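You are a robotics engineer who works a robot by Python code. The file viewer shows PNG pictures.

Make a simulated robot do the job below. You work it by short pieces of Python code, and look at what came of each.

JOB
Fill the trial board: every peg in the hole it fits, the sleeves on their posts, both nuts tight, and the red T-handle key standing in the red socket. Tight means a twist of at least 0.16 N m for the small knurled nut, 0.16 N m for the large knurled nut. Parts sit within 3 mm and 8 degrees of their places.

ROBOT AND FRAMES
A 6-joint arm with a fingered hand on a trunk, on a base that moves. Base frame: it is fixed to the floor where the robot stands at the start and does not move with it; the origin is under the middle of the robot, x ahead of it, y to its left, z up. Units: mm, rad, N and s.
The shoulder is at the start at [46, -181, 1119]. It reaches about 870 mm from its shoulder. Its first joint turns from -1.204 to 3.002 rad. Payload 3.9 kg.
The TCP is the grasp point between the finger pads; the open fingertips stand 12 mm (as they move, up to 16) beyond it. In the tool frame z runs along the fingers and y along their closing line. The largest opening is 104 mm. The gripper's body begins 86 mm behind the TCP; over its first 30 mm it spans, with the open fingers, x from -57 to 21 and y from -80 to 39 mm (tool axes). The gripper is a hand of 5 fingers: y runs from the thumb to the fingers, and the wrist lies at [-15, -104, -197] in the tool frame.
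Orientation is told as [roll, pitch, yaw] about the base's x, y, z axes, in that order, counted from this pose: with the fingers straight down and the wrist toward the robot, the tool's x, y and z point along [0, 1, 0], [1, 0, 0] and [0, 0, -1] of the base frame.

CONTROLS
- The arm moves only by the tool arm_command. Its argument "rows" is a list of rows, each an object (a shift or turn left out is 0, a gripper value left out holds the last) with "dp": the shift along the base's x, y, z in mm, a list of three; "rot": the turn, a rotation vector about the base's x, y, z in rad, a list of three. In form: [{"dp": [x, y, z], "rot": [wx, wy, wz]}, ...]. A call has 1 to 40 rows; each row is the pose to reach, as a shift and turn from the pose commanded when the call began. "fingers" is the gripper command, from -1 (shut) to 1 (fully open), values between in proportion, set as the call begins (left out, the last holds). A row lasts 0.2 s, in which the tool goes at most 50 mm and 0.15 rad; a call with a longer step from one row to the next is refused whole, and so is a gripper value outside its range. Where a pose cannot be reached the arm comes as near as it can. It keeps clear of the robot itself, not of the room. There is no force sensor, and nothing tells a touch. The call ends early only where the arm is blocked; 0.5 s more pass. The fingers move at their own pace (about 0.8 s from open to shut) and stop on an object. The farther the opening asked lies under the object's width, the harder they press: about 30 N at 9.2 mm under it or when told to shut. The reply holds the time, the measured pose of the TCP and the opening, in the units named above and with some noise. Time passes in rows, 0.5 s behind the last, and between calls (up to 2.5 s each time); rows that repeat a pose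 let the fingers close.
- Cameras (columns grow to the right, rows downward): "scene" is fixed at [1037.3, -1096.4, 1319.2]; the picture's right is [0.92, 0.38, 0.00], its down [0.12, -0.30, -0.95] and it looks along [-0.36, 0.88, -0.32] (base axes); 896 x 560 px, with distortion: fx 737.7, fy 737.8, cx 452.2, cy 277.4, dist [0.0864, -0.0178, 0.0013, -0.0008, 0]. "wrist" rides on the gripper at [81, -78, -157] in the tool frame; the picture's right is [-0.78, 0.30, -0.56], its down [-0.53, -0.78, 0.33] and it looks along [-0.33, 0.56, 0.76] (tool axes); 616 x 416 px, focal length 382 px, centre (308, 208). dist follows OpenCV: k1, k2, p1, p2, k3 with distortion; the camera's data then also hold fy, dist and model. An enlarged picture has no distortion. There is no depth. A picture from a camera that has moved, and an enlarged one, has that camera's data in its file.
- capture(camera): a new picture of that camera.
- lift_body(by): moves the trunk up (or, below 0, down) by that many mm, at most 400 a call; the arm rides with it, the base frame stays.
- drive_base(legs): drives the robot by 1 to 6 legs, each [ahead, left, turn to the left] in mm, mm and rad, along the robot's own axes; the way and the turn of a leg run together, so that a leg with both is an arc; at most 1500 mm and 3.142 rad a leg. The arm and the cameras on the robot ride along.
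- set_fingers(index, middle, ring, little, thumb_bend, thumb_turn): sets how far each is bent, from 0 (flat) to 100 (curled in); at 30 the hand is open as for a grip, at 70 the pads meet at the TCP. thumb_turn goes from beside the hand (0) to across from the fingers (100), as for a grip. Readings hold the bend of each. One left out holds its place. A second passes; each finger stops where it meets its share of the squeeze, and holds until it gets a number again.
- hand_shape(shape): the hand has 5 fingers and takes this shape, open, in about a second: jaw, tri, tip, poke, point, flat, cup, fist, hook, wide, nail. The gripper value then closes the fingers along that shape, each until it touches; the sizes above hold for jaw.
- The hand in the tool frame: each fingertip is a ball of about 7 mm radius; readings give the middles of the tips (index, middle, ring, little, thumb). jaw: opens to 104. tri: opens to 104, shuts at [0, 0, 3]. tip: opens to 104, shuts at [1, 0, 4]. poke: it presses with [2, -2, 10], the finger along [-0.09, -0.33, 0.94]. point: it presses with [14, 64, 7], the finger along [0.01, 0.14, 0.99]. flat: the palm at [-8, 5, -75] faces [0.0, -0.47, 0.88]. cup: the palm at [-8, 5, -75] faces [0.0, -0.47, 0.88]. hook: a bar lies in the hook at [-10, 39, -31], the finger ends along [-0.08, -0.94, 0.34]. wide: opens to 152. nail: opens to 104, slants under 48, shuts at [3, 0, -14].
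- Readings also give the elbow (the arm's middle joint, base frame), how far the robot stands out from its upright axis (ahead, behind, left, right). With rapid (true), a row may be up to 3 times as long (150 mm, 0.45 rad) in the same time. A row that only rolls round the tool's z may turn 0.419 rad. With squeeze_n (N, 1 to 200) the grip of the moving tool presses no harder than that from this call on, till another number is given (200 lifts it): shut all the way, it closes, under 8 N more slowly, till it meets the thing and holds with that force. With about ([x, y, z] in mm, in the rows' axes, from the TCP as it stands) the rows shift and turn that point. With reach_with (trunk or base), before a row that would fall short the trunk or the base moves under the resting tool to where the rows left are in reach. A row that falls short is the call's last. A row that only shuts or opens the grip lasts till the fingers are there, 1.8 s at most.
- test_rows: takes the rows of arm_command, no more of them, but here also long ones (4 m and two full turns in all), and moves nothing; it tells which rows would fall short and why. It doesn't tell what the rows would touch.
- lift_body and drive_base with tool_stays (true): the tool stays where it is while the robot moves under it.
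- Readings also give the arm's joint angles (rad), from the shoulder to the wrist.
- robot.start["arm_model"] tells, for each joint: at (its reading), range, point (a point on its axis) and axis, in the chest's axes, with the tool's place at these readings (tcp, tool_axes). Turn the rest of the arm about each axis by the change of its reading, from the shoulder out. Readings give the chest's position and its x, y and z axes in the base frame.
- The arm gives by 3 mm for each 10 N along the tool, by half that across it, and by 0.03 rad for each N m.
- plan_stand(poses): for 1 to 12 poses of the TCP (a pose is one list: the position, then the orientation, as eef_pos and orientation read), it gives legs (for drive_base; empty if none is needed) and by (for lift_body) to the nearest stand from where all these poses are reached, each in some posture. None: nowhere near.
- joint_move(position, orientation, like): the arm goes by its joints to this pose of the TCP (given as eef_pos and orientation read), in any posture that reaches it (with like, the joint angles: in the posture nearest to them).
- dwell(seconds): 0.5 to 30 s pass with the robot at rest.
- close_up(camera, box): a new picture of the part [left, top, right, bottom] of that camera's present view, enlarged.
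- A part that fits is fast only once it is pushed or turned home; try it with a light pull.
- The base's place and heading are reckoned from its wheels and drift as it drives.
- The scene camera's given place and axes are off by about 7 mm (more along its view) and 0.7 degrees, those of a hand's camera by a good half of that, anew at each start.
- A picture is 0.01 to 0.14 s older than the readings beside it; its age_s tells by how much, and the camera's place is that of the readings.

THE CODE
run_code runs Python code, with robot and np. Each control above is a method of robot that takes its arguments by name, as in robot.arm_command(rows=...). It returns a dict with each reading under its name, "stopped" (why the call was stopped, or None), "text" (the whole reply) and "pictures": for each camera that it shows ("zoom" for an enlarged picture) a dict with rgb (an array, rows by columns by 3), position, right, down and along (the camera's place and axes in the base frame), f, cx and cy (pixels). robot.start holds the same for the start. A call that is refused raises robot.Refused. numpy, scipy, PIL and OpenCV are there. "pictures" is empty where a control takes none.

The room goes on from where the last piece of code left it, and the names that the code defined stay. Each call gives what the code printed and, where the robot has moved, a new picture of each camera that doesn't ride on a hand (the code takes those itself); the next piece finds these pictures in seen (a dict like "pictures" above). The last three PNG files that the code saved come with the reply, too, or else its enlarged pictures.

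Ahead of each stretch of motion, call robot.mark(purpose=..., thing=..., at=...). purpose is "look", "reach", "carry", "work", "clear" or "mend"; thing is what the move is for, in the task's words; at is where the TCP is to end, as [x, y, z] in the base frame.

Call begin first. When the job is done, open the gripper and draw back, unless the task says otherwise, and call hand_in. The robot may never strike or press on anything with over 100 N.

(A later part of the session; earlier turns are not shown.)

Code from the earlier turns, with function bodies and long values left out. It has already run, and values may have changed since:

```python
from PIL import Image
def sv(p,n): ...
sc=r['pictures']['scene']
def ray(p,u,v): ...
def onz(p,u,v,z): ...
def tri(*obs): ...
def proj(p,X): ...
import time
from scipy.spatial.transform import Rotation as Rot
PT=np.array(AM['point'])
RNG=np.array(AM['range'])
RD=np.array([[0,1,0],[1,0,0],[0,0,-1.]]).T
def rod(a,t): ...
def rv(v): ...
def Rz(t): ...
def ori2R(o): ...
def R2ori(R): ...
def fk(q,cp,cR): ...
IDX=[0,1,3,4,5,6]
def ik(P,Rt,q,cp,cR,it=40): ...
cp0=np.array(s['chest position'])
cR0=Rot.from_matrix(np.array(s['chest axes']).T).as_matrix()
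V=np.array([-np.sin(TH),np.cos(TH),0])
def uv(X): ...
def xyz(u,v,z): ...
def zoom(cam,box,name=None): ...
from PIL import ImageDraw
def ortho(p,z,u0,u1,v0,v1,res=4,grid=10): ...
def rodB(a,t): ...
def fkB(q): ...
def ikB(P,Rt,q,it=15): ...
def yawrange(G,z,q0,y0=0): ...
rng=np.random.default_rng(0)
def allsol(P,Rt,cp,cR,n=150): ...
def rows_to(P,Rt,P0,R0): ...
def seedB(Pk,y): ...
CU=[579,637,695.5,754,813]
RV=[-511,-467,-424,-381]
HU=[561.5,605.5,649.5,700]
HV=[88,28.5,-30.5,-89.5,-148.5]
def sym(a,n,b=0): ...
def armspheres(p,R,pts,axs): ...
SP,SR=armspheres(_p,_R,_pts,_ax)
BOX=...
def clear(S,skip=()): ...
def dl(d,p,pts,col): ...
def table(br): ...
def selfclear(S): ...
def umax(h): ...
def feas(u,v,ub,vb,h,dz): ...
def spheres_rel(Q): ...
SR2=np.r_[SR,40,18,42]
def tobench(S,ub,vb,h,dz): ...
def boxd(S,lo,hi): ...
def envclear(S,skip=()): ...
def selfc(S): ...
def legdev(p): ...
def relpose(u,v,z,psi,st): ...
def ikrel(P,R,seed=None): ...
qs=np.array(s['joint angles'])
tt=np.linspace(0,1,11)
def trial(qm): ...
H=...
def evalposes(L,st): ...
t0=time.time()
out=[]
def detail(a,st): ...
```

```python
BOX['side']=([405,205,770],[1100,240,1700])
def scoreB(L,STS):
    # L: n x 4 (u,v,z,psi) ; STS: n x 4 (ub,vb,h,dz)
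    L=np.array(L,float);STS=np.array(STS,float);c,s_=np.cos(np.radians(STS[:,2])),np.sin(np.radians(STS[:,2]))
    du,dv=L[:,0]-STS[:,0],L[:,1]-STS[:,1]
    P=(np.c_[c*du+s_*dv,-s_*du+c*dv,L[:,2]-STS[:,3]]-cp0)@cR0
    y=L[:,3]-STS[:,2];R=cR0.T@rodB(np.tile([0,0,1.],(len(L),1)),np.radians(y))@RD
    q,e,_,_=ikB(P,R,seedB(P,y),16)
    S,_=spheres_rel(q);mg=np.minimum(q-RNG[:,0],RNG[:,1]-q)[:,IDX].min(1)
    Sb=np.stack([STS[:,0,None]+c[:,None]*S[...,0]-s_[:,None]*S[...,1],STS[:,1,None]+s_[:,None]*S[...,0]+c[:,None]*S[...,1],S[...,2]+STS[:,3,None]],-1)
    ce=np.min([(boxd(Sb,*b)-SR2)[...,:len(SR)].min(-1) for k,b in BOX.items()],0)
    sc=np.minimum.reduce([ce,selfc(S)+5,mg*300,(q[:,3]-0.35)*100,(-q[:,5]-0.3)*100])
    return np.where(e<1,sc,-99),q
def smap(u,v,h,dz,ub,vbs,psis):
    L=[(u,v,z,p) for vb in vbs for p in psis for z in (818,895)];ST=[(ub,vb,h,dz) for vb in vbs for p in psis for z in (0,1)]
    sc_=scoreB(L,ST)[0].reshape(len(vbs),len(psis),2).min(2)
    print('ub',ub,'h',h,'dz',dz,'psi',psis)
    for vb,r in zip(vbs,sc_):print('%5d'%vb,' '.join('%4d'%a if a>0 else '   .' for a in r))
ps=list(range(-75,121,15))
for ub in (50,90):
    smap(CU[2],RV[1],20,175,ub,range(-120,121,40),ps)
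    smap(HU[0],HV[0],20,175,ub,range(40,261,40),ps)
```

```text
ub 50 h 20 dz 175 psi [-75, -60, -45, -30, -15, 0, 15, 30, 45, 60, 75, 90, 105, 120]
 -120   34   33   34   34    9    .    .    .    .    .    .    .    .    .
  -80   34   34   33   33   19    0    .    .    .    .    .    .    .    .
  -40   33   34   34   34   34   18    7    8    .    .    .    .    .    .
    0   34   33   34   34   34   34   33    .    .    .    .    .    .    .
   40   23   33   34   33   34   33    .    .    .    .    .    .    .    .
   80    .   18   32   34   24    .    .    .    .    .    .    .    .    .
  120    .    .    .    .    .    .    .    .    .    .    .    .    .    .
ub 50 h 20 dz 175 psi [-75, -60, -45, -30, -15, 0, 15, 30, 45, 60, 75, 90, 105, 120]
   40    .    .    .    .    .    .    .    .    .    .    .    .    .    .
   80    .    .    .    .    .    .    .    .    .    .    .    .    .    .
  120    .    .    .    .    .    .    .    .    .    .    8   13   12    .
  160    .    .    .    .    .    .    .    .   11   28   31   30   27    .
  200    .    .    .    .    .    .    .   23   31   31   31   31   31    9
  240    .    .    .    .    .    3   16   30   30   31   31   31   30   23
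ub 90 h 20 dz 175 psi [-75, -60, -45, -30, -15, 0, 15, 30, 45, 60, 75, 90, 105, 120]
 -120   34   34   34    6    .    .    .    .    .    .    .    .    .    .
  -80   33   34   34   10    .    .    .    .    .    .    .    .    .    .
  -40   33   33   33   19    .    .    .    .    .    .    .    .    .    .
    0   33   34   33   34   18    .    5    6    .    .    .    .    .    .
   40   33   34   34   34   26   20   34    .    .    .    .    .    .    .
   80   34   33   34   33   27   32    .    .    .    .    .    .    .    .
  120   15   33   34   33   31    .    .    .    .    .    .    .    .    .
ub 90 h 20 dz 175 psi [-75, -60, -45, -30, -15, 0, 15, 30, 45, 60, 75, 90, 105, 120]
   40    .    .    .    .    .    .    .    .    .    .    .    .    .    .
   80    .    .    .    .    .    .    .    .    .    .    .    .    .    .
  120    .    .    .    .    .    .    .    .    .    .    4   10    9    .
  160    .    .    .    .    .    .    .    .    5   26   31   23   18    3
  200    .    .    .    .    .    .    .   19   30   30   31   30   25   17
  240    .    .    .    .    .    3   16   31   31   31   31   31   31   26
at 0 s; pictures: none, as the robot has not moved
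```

```python
S1=(80,50,20,175)
for a in [(680,-440,960,-30),(680,-440,940,-30),(690,-455,930,-30)]: detail(a,S1)
qe,e=ikrel(*relpose(680,-440,950,-30,S1))
mode,sg=1,1
mu=(qs+qe)/2;mu[5]=0.5*sg;sd=np.array([.4,.3,0,.35,.5,.3,.5])
for it in range(10):
    qm=np.clip(mu+rng.normal(0,1,(500,7))*sd,RNG[:,0]+.1*(RNG[:,1]>0),RNG[:,1]-.1*(RNG[:,1]>0))
    d1,d2,k1,k2,ln,sf,cA,cB,pm=trial(qm);c=cB
    cost=ln+10*(H(d1-150)+H(d2-150)+H(k1-30)+H(k2-30)+H(30-sf)+H(44-c))+2000*H(0.55-sg*qm[:,5])+100*(np.abs(qm-qs).sum(1)+np.abs(qm-qe).sum(1))
    b=np.argsort(cost)[:30];mu=qm[b].mean(0);sd=qm[b].std(0)*1.2
i=b[0];QM=qm[i].copy();print(QM,pm[i].round(),'len',round(ln[i]),'dev',round(d1[i]),round(d2[i]),'sink',round(k1[i]),round(k2[i]),'clear',round(c[i]),round(sf[i]),qe)
for t in tt:
    S,p=spheres_rel((qs+(QM-qs)*t)[None]);Sb=tobench(S,0,0,-21.2,175);print('jm1',tobench(p,0,0,-21.2,175)[0].round(),{k:round(float((boxd(Sb,*b_)-SR2).min())) for k,b_ in BOX.items() if (boxd(Sb,*b_)-SR2).min()<110})
for f in tt:
    st=(S1[0]*f,S1[1]*f,-21.2+f*(S1[2]+21.2),175);Sb=tobench(S,*st);print('drv',tobench(p,*st)[0].round(),{k:round(float((boxd(Sb,*b_)-SR2).min())) for k,b_ in BOX.items() if (boxd(Sb,*b_)-SR2).min()<110})
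for t in tt:
    S,p=spheres_rel((QM+(qe-QM)*t)[None]);Sb=tobench(S,*S1);print('jm2',tobench(p,*S1)[0].round(),{k:round(float((boxd(Sb,*b_)-SR2).min())) for k,b_ in BOX.items() if (boxd(Sb,*b_)-SR2).min()<110})
```

```text
(680, -440, 960, -30) [-212.71] [ 0.02  1.16  0.    1.66  0.79 -1.12  0.94] elbow [  61. -485.  985.] bellows [190.47] self [190.47] {}
(680, -440, 940, -30) [-189.76] [-0.03  1.16  0.    1.61  0.76 -1.04  0.95] elbow [  54. -485.  984.] bellows [190.11] self [190.11] {}
(690, -455, 930, -30) [-109.29] [-0.43  1.48  0.    1.5   0.79 -0.66  1.3 ] elbow [  57. -511. 1079.] bellows [241.23] self [241.23] {}
[-0.36  1.06  0.    1.69 -0.27  0.77 -0.53] [ 460. -338.  834.] len 755 dev 131 88 sink 0 0 clear 44 171 [ 0.05  1.13  0.    1.64  0.77 -1.13  0.9 ]
jm1 [ 280. -423. 1249.] {'postR': 68, 'beam': 44, 'beamR': 78}
jm1 [ 288. -384. 1217.] {'postR': 82, 'beam': 73}
jm1 [ 290. -348. 1198.] {'postR': 102, 'beam': 96}
jm1 [ 291. -319. 1190.] {'beam': 78}
jm1 [ 296. -304. 1190.] {'beam': 64}
jm1 [ 305. -304. 1190.] {'postR': 81, 'beam': 76, 'beamR': 97}
jm1 [ 318. -321. 1184.] {'postR': 65}
jm1 [ 331. -352. 1165.] {'postR': 80}
jm1 [ 337. -393. 1129.] {'postR': 105}
jm1 [ 331. -438. 1076.] {'postR': 73}
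jm1 [ 307. -481. 1009.] {'postR': 90}
drv [ 307. -481. 1009.] {'postR': 90}
drv [ 349. -453. 1009.] {'postR': 53}
drv [ 389. -422. 1009.] {'postR': 48}
drv [ 427. -389. 1009.] {'postR': 77}
drv [ 463. -354. 1009.] {'postR': 74}
drv [ 497. -317. 1009.] {'postR': 55, 'key': 103}
drv [ 528. -279. 1009.] {'postR': 59, 'key': 75}
drv [ 557. -238. 1009.] {'postR': 85, 'key': 57}
drv [ 584. -197. 1009.] {'key': 45, 'tray': 109}
drv [ 607. -154. 1009.] {'key': 50, 'tray': 99}
drv [ 628. -110. 1009.] {'key': 61, 'tray': 109}
jm2 [ 628. -110. 1009.] {'key': 61, 'tray': 109}
jm2 [ 674. -140. 1009.] {'key': 100}
jm2 [ 710. -174. 1006.] {'key': 103}
jm2 [ 736. -209. 1001.] {'key': 104}
jm2 [ 753. -243.  992.] {'key': 108, 'rack': 78}
jm2 [ 760. -273.  981.] {'postR': 110, 'rack': 55}
jm2 [ 760. -299.  969.] {'postR': 110, 'rack': 44}
jm2 [ 752. -318.  957.] {'rack': 45, 'tray': 101}
jm2 [ 738. -331.  946.] {'rack': 55, 'tray': 97}
jm2 [ 719. -338.  937.] {'rack': 74, 'tray': 82}
jm2 [ 697. -339.  932.] {'rack': 95, 'tray': 66}
at 0 s; pictures: none, as the robot has not moved
```

```python
def smin(q):
    p,R,pts,axs=fkB(q)
    J=np.concatenate([np.cross(axs[:,IDX],p[:,None]-pts[:,IDX]),200*axs[:,IDX]],2)
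    return np.linalg.svd(J,compute_uv=False)[:,-1]
def smap(u,v,h,dz,ub,vbs,psis,zs=(818,900)):
    L=[(u,v,z,p) for vb in vbs for p in psis for z in zs];ST=[(ub,vb,h,dz) for vb in vbs for p in psis for z in zs]
    sc_,q=scoreB(L,ST);sm=smin(q).reshape(len(vbs),len(psis),-1).min(2);sc_=sc_.reshape(len(vbs),len(psis),-1).min(2)
    print('ub',ub,'h',h,'dz',dz,' '.join('%6d'%p for p in psis))
    for vb,r,m in zip(vbs,sc_,sm):print('%19d'%vb,' '.join('%3d/%2d'%(a,b) if a>0 else '     .' for a,b in zip(r,m)))
ps=list(range(-75,121,15))
for h,ub in ((0,110),(10,90),(20,60)):
  for dz in (140,200):
    smap(CU[2],RV[1],h,dz,ub,range(-160,81,40),ps)
for h,ub in ((20,80),(35,70),(50,70)):
  for dz in (140,200):
    smap(HU[0],HV[0],h,dz,ub,range(40,261,40),ps)
```

```text
40  34/66  34/75  33/73  34/68  33/61  34/55  34/42   7/ 3      .      .      .      .      .      .
                 80  33/52  33/64  34/67  34/61  34/52  34/39   1/ 0      .      .      .      .      .      .      .
ub 90 h 10 dz 200    -75    -60    -45    -30    -15      0     15     30     45     60     75     90    105    120
               -160   3/83   3/94  10/97  20/96  33/93  18/89      .      .      .      .      .      .      .      .
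               -120  18/81  20/92  27/96  34/95  34/90  22/83   0/75      .      .      .      .      .      .      .
                -80  33/77  34/89  33/95  34/92  34/84  31/75  12/67   1/57   0/37      .      .      .      .      .
                -40  33/70  33/84  34/93  34/87  34/76  34/66  28/57  21/41      .      .      .      .      .      .
                  0  33/59  34/75  33/84  34/77  33/66  34/56  33/42      .      .      .      .      .      .      .
                 40  24/43  34/61  33/69  34/64  34/53  34/39      .      .      .      .      .      .      .      .
                 80      .  21/38  34/48  33/44  31/31      .      .      .      .      .      .      .      .      .
ub 60 h 20 dz 140    -75    -60    -45    -30    -15      0     15     30     45     60     75     90    105    120
               -160  33/89  34/86  34/80  18/72      .      .      .      .      .      .      .      .      .      .
               -120  33/82  34/78  33/72  16/64      .      .      .      .      .      .      .      .      .      .
                -80  33/75  34/71  33/64  20/55      .      .      .      .      .      .      .      .      .      .
                -40  34/68  34/64  33/57  30/46   7/35      .      .      .      .      .      .      .      .      .
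                  0  34/62  33/58  33/50  34/39  28/29  17/26  13/32  18/29      .      .      .      .      .      .
                 40  34/55  34/53  34/46  34/36  34/28  34/29  34/29      .      .      .      .      .      .      .
                 80  33/39  33/48  34/43  34/35  34/31  34/25      .      .      .      .      .      .      .      .
ub 60 h 20 dz 200    -75    -60    -45    -30    -15      0     15     30     45     60     75     90    105    120
               -160  33/80  34/91  34/92  32/88   4/84      .      .      .      .      .      .      .      .      .
               -120  34/76  34/87  33/86  34/82   9/76      .      .      .      .      .      .      .      .      .
                -80  33/70  33/82  33/80  33/75  19/68   0/60      .      .      .      .      .      .      .      .
                -40  33/62  33/75  33/73  34/68  33/60  18/52   7/45   6/29      .      .      .      .      .      .
                  0  33/50  34/65  33/67  33/61  33/52  34/43  34/29      .      .      .      .      .      .      .
                 40  16/31  34/50  34/56  33/50  34/40  34/25      .      .      .      .      .      .      .      .
                 80      .   8/21  24/33  27/29   8/ 7      .      .      .      .      .      .      .      .      .
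ub 80 h 20 dz 140    -75    -60    -45    -30    -15      0     15     30     45     60     75     90    105    120
                 40      .      .      .      .      .      .      .      .      .      .      .      .      .      .
                 80      .      .      .      .      .      .      .      .      .      .      .      .      .      .
                120      .      .      .      .      .      .      .      .      .      .  10/62   9/68   3/74      .
                160      .      .      .      .      .      .      .      .  13/52  31/54  21/58  10/65   4/72      .
                200      .      .      .      .      .      .      .  29/46  31/45  30/46  28/51  18/57  11/66   0/73
                240      .      .      .      .      .   3/49  16/40  30/32  31/25  31/26  31/35  30/47  23/57  10/67
ub 80 h 20 dz 200    -75    -60    -45    -30    -15      0     15     30     45     60     75     90    105    120
                 40      .      .      .      .      .      .      .      .      .      .      .      .      .      .
                 80      .      .      .      .      .      .      .      .      .      .      .      .      .      .
                120      .      .      .      .      .      .      .      .      .      .   2/74   7/79   6/84      .
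                160      .      .      .      .      .      .      .      .   3/67  21/68  31/71  30/76  31/81   8/84
                200      .      .      .      .      .      .      .  15/64  31/62  30/63  30/66  31/71  31/76  26/80
                240      .      .      .      .      .   1/67  16/61  31/57  31/55  31/55  30/58  30/63  31/70  30/75
ub 70 h 35 dz 140    -75    -60    -45    -30    -15      0     15     30     45     60     75     90    105    120
                 40      .      .      .      .      .      .      .      .      .  23/52   5/54      .      .      .
                 80      .      .      .      .      .      .      .   5/49  31/43  24/41  13/42  10/47      .      .
                120      .      .      .      .      .      .  15/44  31/34  31/20      .      .  31/20  20/37   6/50
                160      .      .      .      .      .   3/39  16/21      .      .      .      .      .      .  31/34
                200      .      .      .      .      .      .      .      .      .      .      .      .      .      .
                240      .      .      .      .      .      .      .      .      .      .      .      .      .      .
ub 70 h 35 dz 200    -75    -60    -45    -30    -15      0     15     30     45     60     75     90    105    120
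                 40      .      .      .      .      .      .      .      .      .  11/67  28/68  21/71  18/76  10/81
                 80      .      .      .      .      .      .      .      .  21/62  31/60  30/60  30/63  26/68  17/74
                120      .      .      .      .      .      .   4/63  30/56  30/51  31/49  30/48  30/51  31/57  29/65
                160      .      .      .      .      .   4/60  16/50  31/40  31/27  22/12  14/ 8  31/29  31/43  31/53
                200      .      .      .      .      .   3/43  16/24      .      .      .      .      .  19/21  31/40
                240      .      .      .      .      .      .      .      .      .      .      .      .      .  21/24
ub 70 h 50 dz 140    -75    -60    -45    -30    -15      0     15     30     45     60     75     90    105    120
                 40      .      .      .      .      .   4/48  16/34  26/ 3      .      .      .      .      .      .
                 80      .      .      .      .      .   3/26      .      .      .      .      .      .      .      .
                120      .      .      .      .      .      .      .      .      .      .      .      .      .      .
                160      .      .      .      .      .      .      .      .      .      .      .      .      .      .
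                200      .      .      .      .      .      .      .      .      .      .      .      .      .      .
                240      .      .      .      .      .      .      .      .      .      .      .      .      .      .
ub 70 h 50 dz 200    -75    -60    -45    -30    -15      0     15     30     45     60     75     90    105    120
                 40      .      .      .      .      .      .  16/56  30/45  31/32  31/12      .      .   9/15  30/37
                 80      .      .      .      .      .   3/51  16/37  31/10      .      .      .      .      .      .
                120      .      .      .      .      .   4/29      .      .      .      .      .      .      .      .
                160      .      .      .      .      .      .      .      .      .      .      .      .      .      .
                200      .      .      .      .      .      .      .      .      .      .      .      .      .      .
                240      .      .      .      .      .      .      .      .      .      .      .      .      .      .
at 0 s; pictures: none, as the robot has not moved
```

```python
S1=(90,-20,10,205)
for a in [(680,-440,950,-30),(680,-440,930,-30)]: detail(a,S1); print(smin(evalposes([a],S1)[1]))
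qe,e=ikrel(*relpose(680,-440,945,-30,S1))
def trial(qm):
    N=len(qm)
    L1=qs+(qm-qs)[:,None]*tt[:,None];L2=qm[:,None]+(qe-qm)[:,None]*tt[:,None]
    Sa,pa=spheres_rel(L1.reshape(-1,7));Sb,pb=spheres_rel(L2.reshape(-1,7))
    Sa=Sa.reshape(N,11,-1,3);Sb=Sb.reshape(N,11,-1,3);pa=pa.reshape(N,11,3);pb=pb.reshape(N,11,3)
    d1,k1=legdev(pa);d2,k2=legdev(pb)
    ln=np.linalg.norm(np.diff(pa,axis=1),axis=2).sum(1)+np.linalg.norm(np.diff(pb,axis=1),axis=2).sum(1)
    sf=np.minimum(selfc(Sa).min(1),selfc(Sb).min(1))
    c2=envclear(tobench(Sb,*S1)).min(1)
    cB=np.minimum(envclear(tobench(Sa[:,1:],0,0,-21.2,205)).min(1),c2)
    for f in np.linspace(0,1,8): cB=np.minimum(cB,envclear(tobench(Sa[:,-1],S1[0]*f,S1[1]*f,-21.2+f*(S1[2]+21.2),205)))
    return d1,d2,k1,k2,ln,sf,cB,pa[:,-1],smin(qm)
mu=(qs+qe)/2;mu[5]=0.5*sg;sd=np.array([.4,.3,0,.35,.5,.3,.5])
for it in range(12):
    qm=np.clip(mu+rng.normal(0,1,(500,7))*sd,RNG[:,0]+.1*(RNG[:,1]>0),RNG[:,1]-.1*(RNG[:,1]>0))
    d1,d2,k1,k2,ln,sf,c,pm,sm=trial(qm)
    cost=ln+10*(H(d1-150)+H(d2-150)+H(k1-30)+H(k2-30)+H(30-sf)+2*H(65-c)+H(35-sm))+2000*H(0.55-sg*qm[:,5])+100*(np.abs(qm-qs).sum(1)+np.abs(qm-qe).sum(1))
    b=np.argsort(cost)[:30];mu=qm[b].mean(0);sd=qm[b].std(0)*1.2
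i=b[0];QM=qm[i].copy();print(QM,pm[i].round(),'len',round(ln[i]),'dev',round(d1[i]),round(d2[i]),'sink',round(k1[i]),round(k2[i]),'clear',round(c[i]),round(sf[i]),sm[i],qe)
near=lambda Sb:{k:round(float((boxd(Sb,*b_)-SR2).min())) for k,b_ in BOX.items() if (boxd(Sb,*b_)-SR2).min()<110}
for t in tt:
    S,p=spheres_rel((qs+(QM-qs)*t)[None]);print('jm1',tobench(p,0,0,-21.2,205)[0].round(),near(tobench(S,0,0,-21.2,205)))
for f in tt:
    st=(S1[0]*f,S1[1]*f,-21.2+f*(S1[2]+21.2),205);print('drv',tobench(p,*st)[0].round(),near(tobench(S,*st)))
for t in tt:
    S,p=spheres_rel((QM+(qe-QM)*t)[None]);print('jm2',tobench(p,*S1)[0].round(),near(tobench(S,*S1)))
```

```text
(680, -440, 950, -30) [93.2] [ 0.31  0.7   0.    1.62  0.27 -1.3   0.74] elbow [ 121. -394.  875.] bellows [105.26] self [105.26] {}
[77.93]
(680, -440, 930, -30) [94.88] [ 0.31  0.67  0.    1.57  0.25 -1.25  0.73] elbow [ 120. -386.  869.] bellows [98.88] self [98.88] {}
[83.18]
[-0.51  0.8   0.    1.72 -0.15  1.37 -0.44] [ 328. -268.  858.] len 771 dev 131 76 sink 0 1 clear 65 104 59.623869157871354 [ 0.31  0.69  0.    1.61  0.27 -1.29  0.74]
jm1 [ 280. -423. 1279.] {'postR': 68, 'beam': 30, 'beamR': 69}
jm1 [ 278. -377. 1236.] {'postR': 91, 'beam': 65}
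jm1 [ 267. -334. 1208.] {'beam': 93}
jm1 [ 254. -298. 1194.] {'beam': 75}
jm1 [ 244. -274. 1190.] {'beam': 67}
jm1 [ 239. -265. 1190.] {'postR': 109, 'beam': 99}
jm1 [ 239. -269. 1187.] {'postR': 102}
jm1 [ 241. -285. 1175.] {}
jm1 [ 240. -310. 1150.] {}
jm1 [ 231. -339. 1112.] {}
jm1 [ 209. -368. 1063.] {}
drv [ 209. -368. 1063.] {}
drv [ 238. -358. 1063.] {}
drv [ 266. -347. 1063.] {}
drv [ 293. -335. 1063.] {}
drv [ 320. -322. 1063.] {}
drv [ 345. -308. 1063.] {}
drv [ 370. -294. 1063.] {}
drv [ 394. -278. 1063.] {'postR': 89}
drv [ 417. -262. 1063.] {'postR': 72}
drv [ 439. -244. 1063.] {'rail': 104, 'postR': 63}
drv [ 459. -227. 1063.] {'rail': 96, 'postR': 66}
jm2 [ 459. -227. 1063.] {'rail': 96, 'postR': 66}
jm2 [ 525. -240. 1044.] {'rail': 99, 'postR': 66}
jm2 [ 583. -263. 1026.] {'rail': 108, 'postR': 67}
jm2 [ 632. -293. 1010.] {'postR': 70}
jm2 [ 670. -327.  995.] {'postR': 77}
jm2 [ 696. -360.  981.] {'postR': 87, 'tray': 104}
jm2 [ 711. -390.  968.] {'postR': 96, 'rack': 100, 'tray': 95}
jm2 [ 715. -414.  957.] {'postR': 97, 'rack': 89, 'tray': 90}
jm2 [ 710. -431.  948.] {'postR': 93, 'rack': 90, 'tray': 90}
jm2 [ 698. -439.  944.] {'postR': 93, 'rack': 103, 'tray': 94}
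jm2 [ 680. -440.  945.] {'postR': 95, 'tray': 88}
at 0 s; pictures: none, as the robot has not moved
```

```python
LOG=[]
def show(r):
    print({k:r.get(k) for k in ('t','stopped','eef_pos','orientation','opening','bend','joint angles','robot x, y, heading','chest position')})
fl=lambda a:[float(x) for x in a]
robot.mark(purpose='reach',thing='small round peg',at=fl(xyz(680,-440,945)))
r=robot.hand_shape(shape='tri');show(r);print(r['fingertips'])
p,R,*_=fk(QM,cp0,cR0)
r=robot.joint_move(position=fl(p),orientation=fl(R2ori(R)),like=fl(QM));show(r);print(r['text'])
r=robot.lift_body(by=205);show(r);print(r['text'])
last=r
```

```text
{'t': 0.9, 'stopped': None, 'eef_pos': [412.7, -297.7, 1070.3], 'orientation': [0.002, 0.002, -0.001], 'opening': 102.0, 'bend': [31.0, 30.0, 93.0, 92.0, 30.0, 97.0], 'joint angles': [1.009, 1.031, 0.0, 2.068, -1.951, 2.023, -2.67], 'robot x, y, heading': [0.1, 0.4, -0.0], 'chest position': [8.8, -4.0, 1124.0]}
[[9.5, 58.4, 2.7], [-9.0, 58.9, 4.2], [-24.0, -5.6, -52.0], [-38.0, -7.8, -56.3], [0.3, -59.0, 1.5]]
Traceback (most recent call last):
  File "code29", line 9, in <module>
    r=robot.joint_move(position=fl(p),orientation=fl(R2ori(R)),like=fl(QM));show(r);print(r['text'])
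Refused: it found no way there; nothing moved
at 1 s; pictures: scene
```

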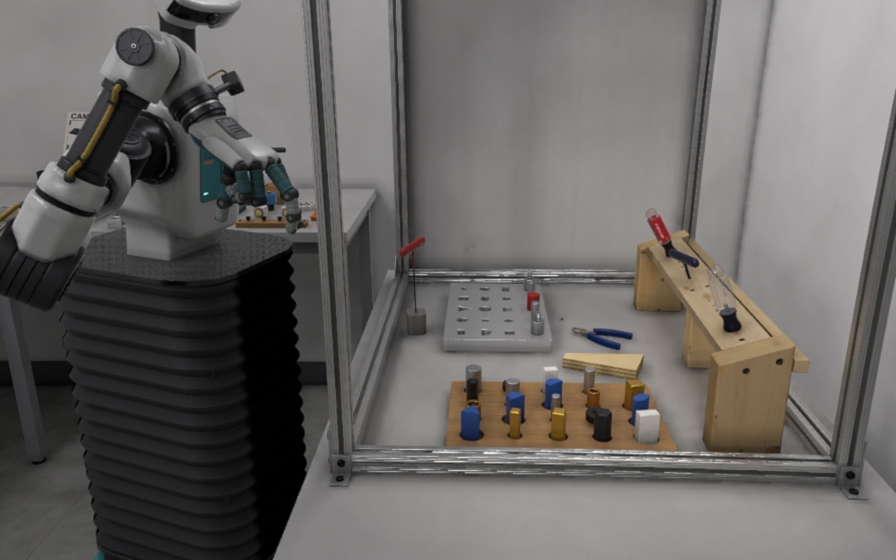

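```python
def detJ(q):
    p,R,pts,axs=fkB(q)
    J=np.concatenate([np.cross(axs[:,IDX],p[:,None]-pts[:,IDX]),200*axs[:,IDX]],2)
    return np.linalg.det(J)/1e12
L1=qs+(QM-qs)*np.linspace(0,1,21)[:,None];L2=QM+(qe-QM)*np.linspace(0,1,21)[:,None]
print(detJ(L1).round(0));print(detJ(L2).round(0))
P0=np.array(r['eef_pos']);R0=ori2R(r['orientation'])
rows=[]
for q in L1[1:]:
    p,R,*_=fk(q,cp0,cR0);rows.append(rows_to(p,R,P0,R0))
print(robot.test_rows(rows=rows)['text'])
p,R,*_=fk(QM,cp0,cR0);print(p,R2ori(R),robot.plan_stand(poses=[fl(p)+fl(R2ori(R))])['text'])
```

```text
[ 89.  89.  89.  90.  90.  91.  92.  93.  95.  97.  99. 102. 106. 109. 113. 117. 121. 125. 129. 133. 136.]
[ 136.  133.  128.  120.  109.   96.   80.   63.   43.   23.    1.  -21.  -44.  -66.  -87. -108. -127. -143. -158. -170. -179.]
would fall short: row 16, 17, 18, 19, 20 (row 16: joint 5 at its end (1 is at the shoulder); short by 17.0 mm and 5.184 rad; another posture of the arm reaches the last pose; with reach_with the robot looks for a place from which the rows are in reach)
fingertips at the last pose, as now bent (base frame): [[300.0, -218.0, 879.0], [302.0, -226.0, 895.0], [288.0, -309.0, 868.0], [287.0, -318.0, 877.0], [359.0, -308.0, 832.0]]
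[ 327.89 -267.62  857.82] [-1.78 -0.49  2.17] legs: []
by: 0.0
at 1 s; pictures: scene
```

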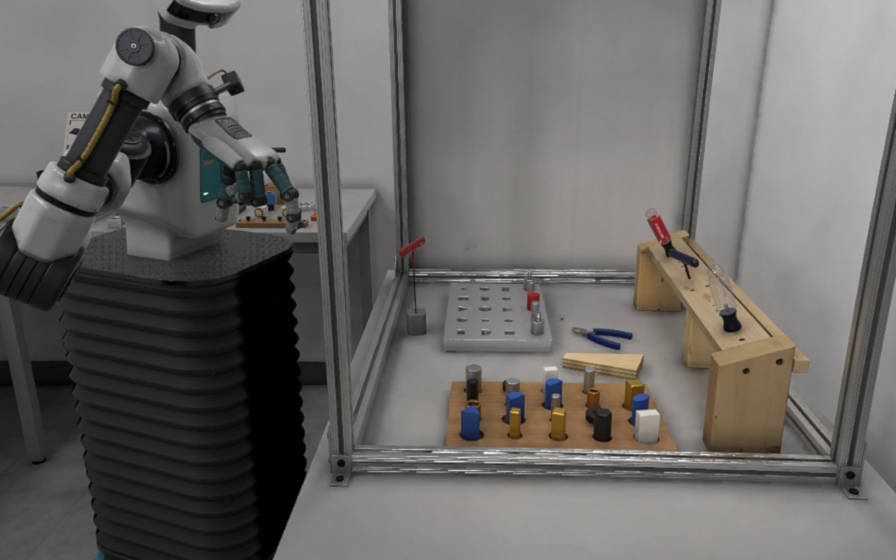

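```python
def mkrows(poses,P0,R0):
    rows=[];prev=np.zeros(3)
    for p,R in poses:
        w_=Rot.from_matrix(R@R0.T).as_rotvec();n=np.linalg.norm(w_)
        if n>1e-6:
            c=[w_*(1+2*np.pi*k/n) for k in (-1,0,1)];w_=min(c,key=lambda a:np.linalg.norm(a-prev))
        prev=w_;rows.append(dict(dp=fl(np.array(p)-P0),rot=fl(w_)))
    return rows
La=qs+(QM-qs)*np.linspace(0,1,15)[1:,None];Lb=QM+(qe-QM)*np.linspace(0,1,23)[1:,None]
poses=[fk(q,cp0,cR0)[:2] for q in np.r_[La,Lb]]
rows=mkrows(poses[:14],P0,R0);print(robot.test_rows(rows=rows)['text'])
pe,Re=poses[-1]
poses+= [(np.array([550,-350,720.]),Rz(np.radians(a))@RD) for a in (-30,0,30,60)]
rows=mkrows(poses,P0,R0);print(np.array([r_['rot'] for r_ in rows]));print(robot.test_rows(rows=rows)['text'])
```

```text
every row is in reach
fingertips at the last pose, as now bent (base frame): [[300.0, -218.0, 879.0], [302.0, -226.0, 895.0], [288.0, -309.0, 868.0], [287.0, -318.0, 877.0], [359.0, -308.0, 832.0]]
[[ 0.19  0.13 -0.02]
 [ 0.38  0.29 -0.07]
 [ 0.56  0.48 -0.14]
 [ 0.73  0.67 -0.24]
 [ 0.88  0.89 -0.36]
 [ 1.02  1.12 -0.51]
 [ 1.14  1.36 -0.67]
 [ 1.24  1.61 -0.86]
 [ 1.3   1.87 -1.05]
 [ 1.33  2.14 -1.26]
 [ 1.33  2.43 -1.47]
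 [ 1.28  2.73 -1.69]
 [ 1.17  3.04 -1.89]
 [ 0.99  3.37 -2.06]
 [ 1.1   3.4  -2.15]
 [ 1.21  3.44 -2.24]
 [ 1.32  3.49 -2.31]
 [ 1.44  3.55 -2.36]
 [ 1.56  3.62 -2.4 ]
 [ 1.68  3.7  -2.41]
 [ 1.81  3.8  -2.41]
 [ 1.94  3.91 -2.36]
 [ 2.07  4.03 -2.28]
 [ 2.21  4.18 -2.15]
 [ 2.35  4.34 -1.94]
 [ 2.49  4.52 -1.64]
 [ 2.62  4.71 -1.2 ]
 [ 2.73  4.88 -0.58]
 [ 2.78  4.97  0.29]
 [ 2.72  4.88  1.44]
 [ 2.46  4.47  2.78]
 [ 1.99  3.67  4.06]
 [ 1.39  2.62  4.98]
 [ 0.82  1.57  5.46]
 [ 0.36  0.69  5.62]
 [ 0.02  0.01  5.59]
 [ 0.03  0.02  5.76]
 [-0.   -0.    0.  ]
 [-0.   -0.    0.52]
 [-0.   -0.    1.05]]
would fall short: row 38, 39, 40 (row 38: the arm is stretched; short by 1.0 mm and 3.526 rad; another posture of the arm reaches the last pose; with reach_with the robot looks for a place from which the rows are in reach)
fingertips at the last pose, as now bent (base frame): [[570.0, -294.0, 719.0], [587.0, -302.0, 718.0], [567.0, -367.0, 774.0], [577.0, -375.0, 778.0], [520.0, -400.0, 719.0]]
at 1 s; pictures: scene
```

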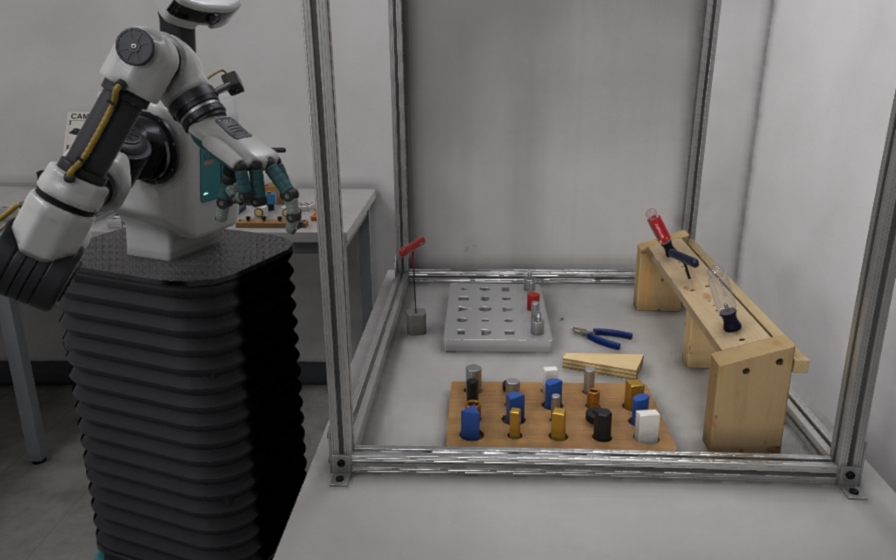

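```python
for k,a in zip((37,38,39),(0,30,60)): rows[k]['rot']=[0,0,2*np.pi+np.radians(a)]
tx=robot.test_rows(rows=rows)['text'];print(tx)
assert tx.startswith('every row')
def resample(poses,P0,R0,mm=42,rad=0.138):
    # even steps along a dense list of poses
    Ps=np.array([P0]+[p for p,_ in poses]);rr=np.array([[0,0,0]]+[r_['rot'] for r_ in mkrows(poses,P0,R0)])
    st=np.maximum(np.linalg.norm(np.diff(Ps,axis=0),axis=1)/mm,np.linalg.norm(np.diff(rr,axis=0),axis=1)/rad)
    cs=np.r_[0,np.cumsum(st)];n=int(np.ceil(cs[-1]));ts=np.linspace(0,cs[-1],n+1)[1:]
    return [dict(dp=[float(np.interp(t,cs,Ps[:,k])-P0[k]) for k in range(3)],rot=[float(np.interp(t,cs,rr[:,k])) for k in range(3)]) for t in ts]
poses=[fk(q,cp0,cR0)[:2] for q in qs+(QM-qs)*np.linspace(0,1,60)[1:,None]]
rows=resample(poses,P0,R0);print(len(rows))
tx=robot.test_rows(rows=rows)['text'];print(tx)
assert tx.startswith('every row')
r=robot.arm_command(rows=rows,fingers=-0.3);show(r);print(r['text'])
wf=r['pictures'].get('wrist')
print(r['pictures'].keys())
last=r
```

```text
Traceback (most recent call last):
  File "code32", line 3, in <module>
    tx=robot.test_rows(rows=rows)['text'];print(tx)
       ~~~~~~~~~~~~~~~^^^^^^^^^^^
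Refused: 7.330382858376184 is not a number from -6.98132 to 6.98132
at 1 s; pictures: none, as the robot has not moved
```

```python
rows[39]['rot']=[0,0,6.97]
tx=robot.test_rows(rows=rows)['text'];print(tx)
assert tx.startswith('every row')
def resample(poses,P0,R0,mm=42,rad=0.138):
    Ps=np.array([P0]+[p for p,_ in poses]);rr=np.array([[0,0,0]]+[r_['rot'] for r_ in mkrows(poses,P0,R0)])
    st=np.maximum(np.linalg.norm(np.diff(Ps,axis=0),axis=1)/mm,np.linalg.norm(np.diff(rr,axis=0),axis=1)/rad)
    cs=np.r_[0,np.cumsum(st)];n=int(np.ceil(cs[-1]));ts=np.linspace(0,cs[-1],n+1)[1:]
    return [dict(dp=[float(np.interp(t,cs,Ps[:,k])-P0[k]) for k in range(3)],rot=[float(np.interp(t,cs,rr[:,k])) for k in range(3)]) for t in ts]
poses=[fk(q,cp0,cR0)[:2] for q in qs+(QM-qs)*np.linspace(0,1,60)[1:,None]]
rows=resample(poses,P0,R0);print(len(rows))
tx=robot.test_rows(rows=rows)['text'];print(tx)
assert tx.startswith('every row')
r=robot.arm_command(rows=rows,fingers=-0.3);show(r);print(r['text'])
print(r['pictures'].keys())
last=r
```

```text
every row is in reach
fingertips at the last pose, as now bent (base frame): [[588.0, -305.0, 719.0], [601.0, -318.0, 718.0], [560.0, -373.0, 774.0], [566.0, -383.0, 778.0], [504.0, -386.0, 720.0]]
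33
every row is in reach
fingertips at the last pose, as now bent (base frame): [[300.0, -218.0, 879.0], [302.0, -226.0, 895.0], [288.0, -309.0, 868.0], [287.0, -318.0, 877.0], [359.0, -308.0, 832.0]]
{'t': 8.5, 'stopped': None, 'eef_pos': [328.0, -266.2, 860.1], 'orientation': [-1.79, -0.485, 2.178], 'opening': 36.9, 'bend': [56.0, 56.0, 95.0, 96.0, 56.0, 100.0], 'joint angles': [-0.511, 0.806, 0.0, 1.74, -0.154, 1.36, -0.45], 'robot x, y, heading': [0.1, 0.4, -0.0], 'chest position': [5.8, -3.0, 1123.6]}
t: 8.5
eef_pos: [328.0, -266.2, 860.1]
orientation: [-1.79, -0.485, 2.178]
opening: 36.9
shape: tri
bend: [56.0, 56.0, 95.0, 96.0, 56.0, 100.0]
fingertips: [[9.5, 24.2, 3.1], [-9.2, 24.6, 3.9], [-25.2, -6.9, -54.4], [-35.7, -7.9, -61.5], [1.0, -26.5, 3.8]]
joint angles: [-0.511, 0.806, 0.0, 1.74, -0.154, 1.36, -0.45]
elbow: [-68.5, -417.9, 918.8]
joints allow a turn about the tool's z of: [2.443, -0.349]
trunk travel left (down, up): [-229.0, 228.0]
robot x, y, heading: [0.1, 0.4, -0.0]
stands out: [355.0, 284.0, 284.0, 494.0]
chest position: [5.8, -3.0, 1123.6]
chest axes: [[0.9907, 0.0005, -0.1362], [0.0, 1.0, 0.0035], [0.1362, -0.0035, 0.9907]]
dict_keys([])
at 8 s; pictures: scene
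```

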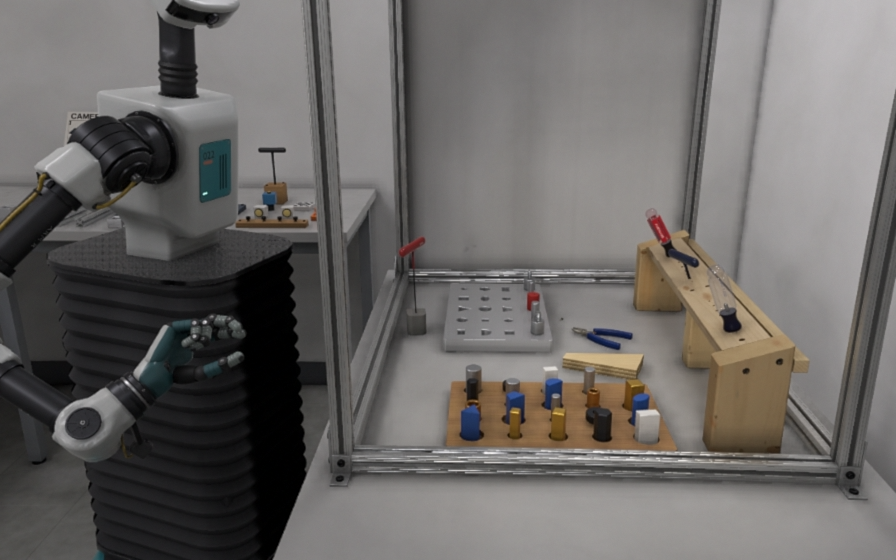

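```python
def cap(cam,name=None):
    p=robot.capture(camera=cam)['pictures'][cam]
    if name: sv(p,name)
    return p
CAL=[]
a=zoom('scene',[130,290,270,400],'z1.png');CAL.append((last,a))
w1=cap('wrist','w.png')
r=robot.lift_body(by=205);show(r);print(r['text']);last=r
w2=cap('wrist','w2.png')
```

```text
{'t': 11.6, 'stopped': None, 'eef_pos': [326.9, -266.8, 1064.0], 'orientation': [-1.79, -0.487, 2.178], 'opening': 36.9, 'bend': [56.0, 56.0, 95.0, 96.0, 56.0, 100.0], 'joint angles': [-0.468, 0.705, 0.0, 1.621, -0.267, 1.375, -0.314], 'robot x, y, heading': [0.1, 0.4, -0.0], 'chest position': [-31.5, -5.8, 1330.9]}
t: 11.6
eef_pos: [326.9, -266.8, 1064.0]
orientation: [-1.79, -0.487, 2.178]
opening: 36.9
shape: tri
bend: [56.0, 56.0, 95.0, 96.0, 56.0, 100.0]
fingertips: [[9.5, 24.2, 3.1], [-9.2, 24.6, 3.9], [-25.2, -6.9, -54.4], [-35.7, -7.9, -61.5], [1.0, -26.5, 3.8]]
joint angles: [-0.468, 0.705, 0.0, 1.621, -0.267, 1.375, -0.314]
elbow: [-77.1, -397.2, 1092.6]
trunk travel left (down, up): [-434.0, 23.0]
robot x, y, heading: [0.1, 0.4, -0.0]
stands out: [354.0, 284.0, 284.0, 495.0]
chest position: [-31.5, -5.8, 1330.9]
chest axes: [[1.0, 0.0, -0.0013], [0.0, 1.0, 0.0035], [0.0013, -0.0035, 1.0]]
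at 12 s; pictures: scene, z1.png, w.png, w2.png
```

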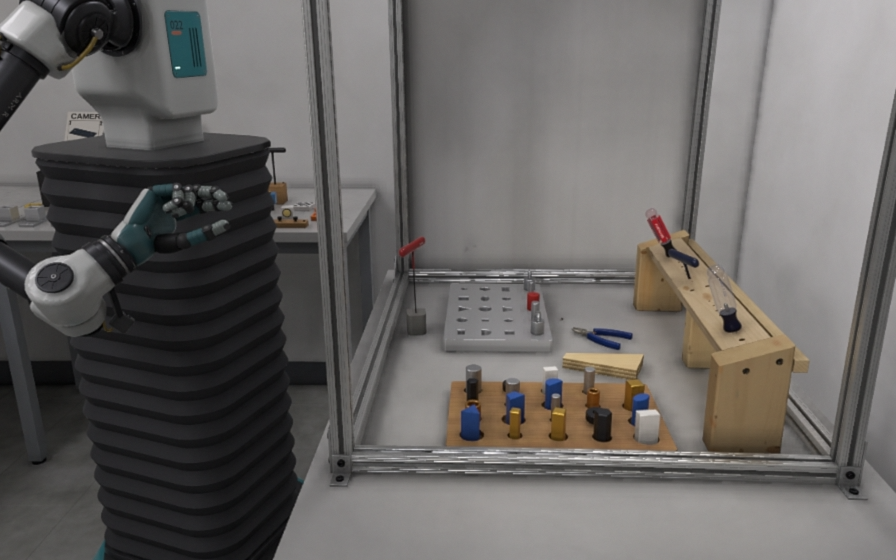

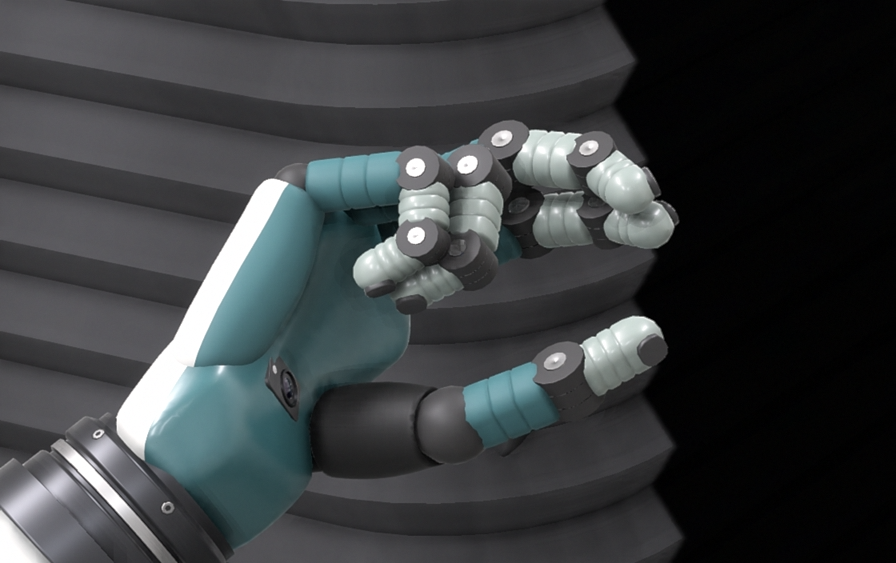

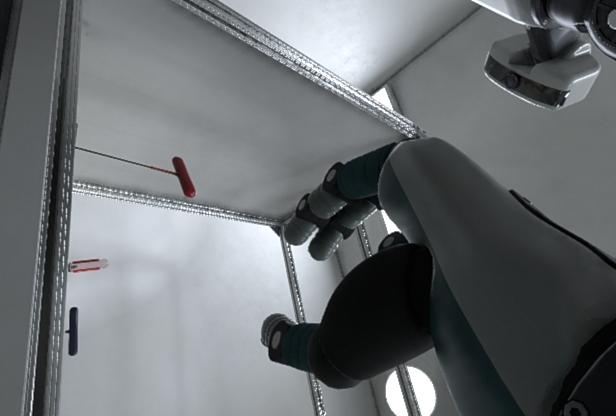

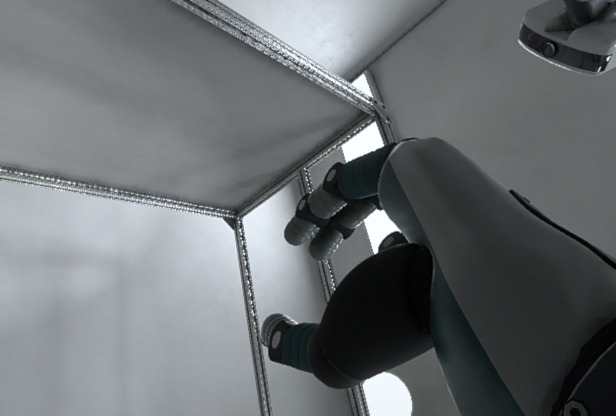

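```python
def onv(p,a,b,v):
    o,d=ray(p,a,b);return uv(o+d*(v-o@V)/(d@V))
print('top far',onv(w2,236,215,205),'top near',onv(w2,385,115,205),onv(w2,372,120,205))
sc2=cap('scene')
I=Image.fromarray(sc2['rgb']).resize((1792,1120),Image.LANCZOS);d=ImageDraw.Draw(I)
def rr_(cx,a,b,r_,z):
    P=[]
    for sx,sy,t0_ in ((1,1,0),(-1,1,90),(-1,-1,180),(1,-1,270)):
        for t in np.radians(np.arange(t0_,t0_+91,15)):P.append((cx+sx*(a-r_)+r_*np.cos(t),sy*(b-r_)+r_*np.sin(t),z))
    return np.array(P+P[:1])
for z,cx,a,b,c in ((1105,-31,200,160,'red'),(770,-15,200,160,'lime'),(400,0,200,160,'cyan')):
    d.line([tuple(x) for x in 2*proj(sc2,rr_(cx,a,b,60,z))],fill=c)
t=np.linspace(0,6.3,50)
d.line([tuple(x) for x in 2*proj(sc2,np.c_[284*np.cos(t),284*np.sin(t),0*t+200])],fill='yellow')
I.crop((0,0,900,1120)).save('s.png')
```

```text
top far [1118.27  205.   1742.5 ] top near [ 444.44  205.   1772.49] [ 478.26  205.   1756.27]
at 12 s; pictures: s.png
```

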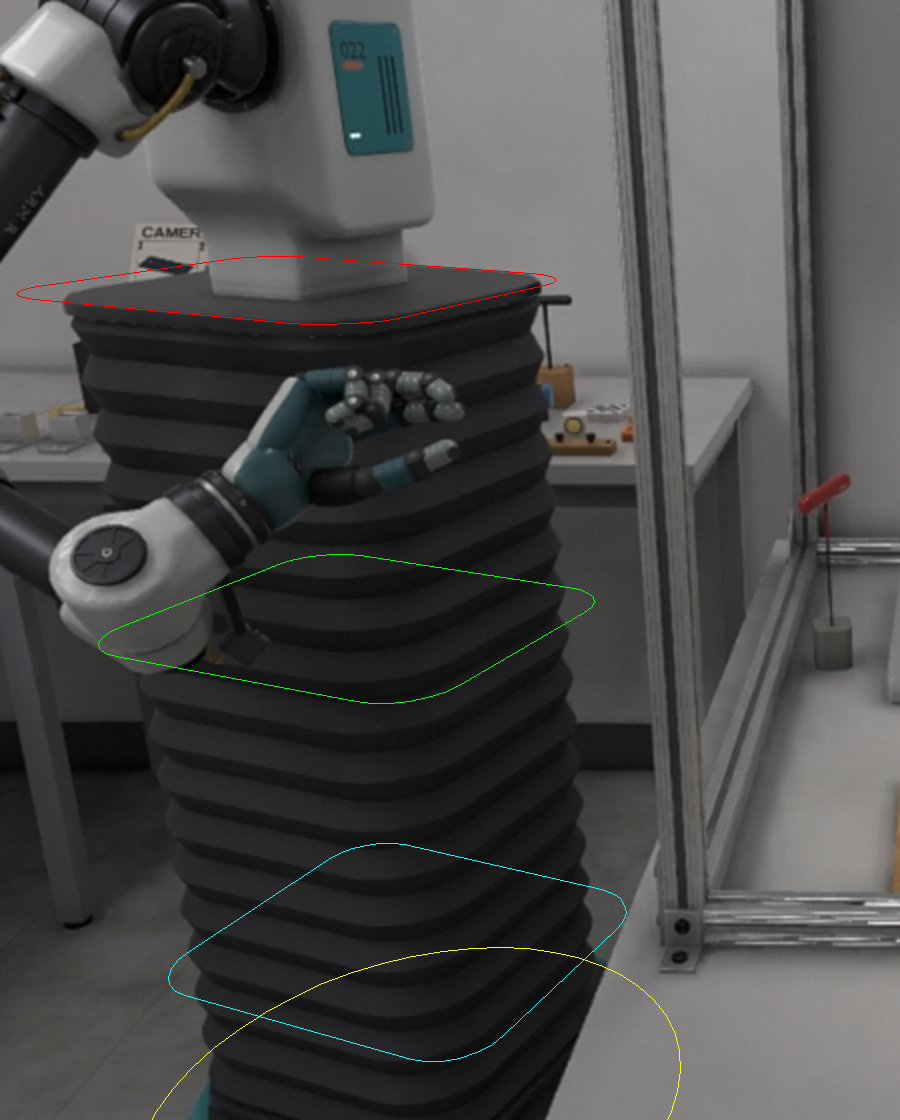

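```python
t0=time.time()
cp1=np.array([-30,-5,1331.]);cR1=Rot.from_matrix(np.array(last['chest axes']).T).as_matrix()
BOX.pop('beam');BOX.pop('beamR')
def sph(Q):
    p,R,pts,axs=fkB(Q);S,_=armspheres(p,R,pts,axs)
    return S@cR1.T+cp1,p@cR1.T+cp1
def selfc(S):
    dxy=np.linalg.norm(np.maximum(np.abs(S[...,:2]-np.array([-22,0]))-np.array([124,102]),0),axis=-1)-50
    d=np.hypot(np.maximum(dxy,0),np.maximum(S[...,2]-1102,0))+np.minimum(dxy,0)*(S[...,2]<1102)-SR
    return d.min(-1)
def tob(S,st):
    ub,vb,h=st[:3];c,s_=np.cos(np.radians(h)),np.sin(np.radians(h))
    return np.stack([ub+c*S[...,0]-s_*S[...,1],vb+s_*S[...,0]+c*S[...,1],S[...,2]],-1)
def envc(Sb,skip=()): return np.min([(boxd(Sb,*b)-SR).min(-1) for k,b in BOX.items() if k not in skip],0)
def near(Sb,lim=100): return {k:(round(float((boxd(Sb,*b_)-SR).min())),int((boxd(Sb,*b_)-SR).argmin()%len(SR))) for k,b_ in BOX.items() if (boxd(Sb,*b_)-SR).min()<lim}
def kinscore(q,e):
    mg=np.minimum(q-RNG[:,0],RNG[:,1]-q)[:,IDX].min(1)
    return np.where((e<1)&(q[:,5]<0),np.minimum.reduce([mg*250,(q[:,3]-0.3)*100,smin(q)-25]),-99)
GX=np.arange(160,721,20);GY=np.arange(-720,101,20);GW=np.arange(-120,126,5)
xx,yy=np.meshgrid(GX,GY,indexing='ij');TS={};TK={}
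for z in (818,900):
    Pg=(np.c_[xx.ravel(),yy.ravel(),np.full(xx.size,z)]-cp1)@cR1
    dd=np.linalg.norm(Pg-PT[1],axis=1);keep=(dd<880)&(dd>500);Pk=Pg[keep]
    Sa=np.full((len(GW),len(Pg),len(SR),3),np.nan,np.float32);Ka=np.full((len(GW),len(Pg)),-99.)
    for k,y in enumerate(GW):
        q,e,pts,axs=ikB(Pk,np.tile(cR1.T@Rz(np.radians(y))@RD,(len(Pk),1,1)),seedB(Pk,y),18)
        S,_=sph(q);Sa[k,keep]=S;Ka[k,keep]=np.minimum(kinscore(q,e),selfc(S)+10)
    TS[z]=Sa.reshape(len(GW),len(GX),len(GY),len(SR),3);TK[z]=Ka.reshape(len(GW),len(GX),len(GY))
KK=np.minimum(TK[818],TK[900])
print('     ',' '.join('%9d'%y for y in GY[4::4]))
for ix in range(4,len(GX),2):
    row=[]
    for iy in range(4,len(GY),4):
        m=KK[:,ix,iy]>12;best=(0,0,0);st=None
        for i,bb in enumerate(list(m)+[False]):
            if bb and st is None: st=i
            if not bb and st is not None:
                if i-st>best[0]:best=(i-st,GW[st],GW[i-1])
                st=None
        row.append('%4d:%-4d'%best[1:] if best[0] else '    -    ')
    print('%5d'%GX[ix],' '.join(row))
print(time.time()-t0)
```

```text
-640      -560      -480      -400      -320      -240      -160       -80         0        80
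  240     -         -      110:125  -100:-55   -40:-20      -         -         -         -         -    
  280 -120:-100 -120:-95  -105:-70  -100:-45    80:120    10:110    70:90       -         -         -    
  320 -120:-70  -120:-65  -110:-50  -100:-25   -35:110    10:105      -         -         -         -    
  360 -120:-35  -120:-40  -115:-25  -105:105   -30:105    15:100      -         -         -         -    
  400 -105:-10  -120:30   -120:65   -110:100   -25:100    15:95       -         -         -         -    
  440  -85:-25  -110:20   -120:50   -120:85    -25:100    20:95       -         -         -         -    
  480     -      -90:5    -110:35   -120:65    -20:90     20:100    85:100      -         -         -    
  520     -      -65:-15   -90:20   -105:45    -20:70     25:85     65:95     90:100    95:95       -    
  560     -         -      -65:0     -80:30    -25:50     20:65     50:75     65:75     75:75       -    
  600     -         -         -      -55:5     -65:30      0:45     30:55     45:55     50:50       -    
  640     -         -         -         -      -25:-5    -35:15    -30:25    -10:25       -         -    
  680     -         -         -         -         -         -         -         -         -         -    
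  720     -         -         -         -         -         -         -         -         -         -    
17.428281784057617
at 12 s; pictures: none, as the robot has not moved
```

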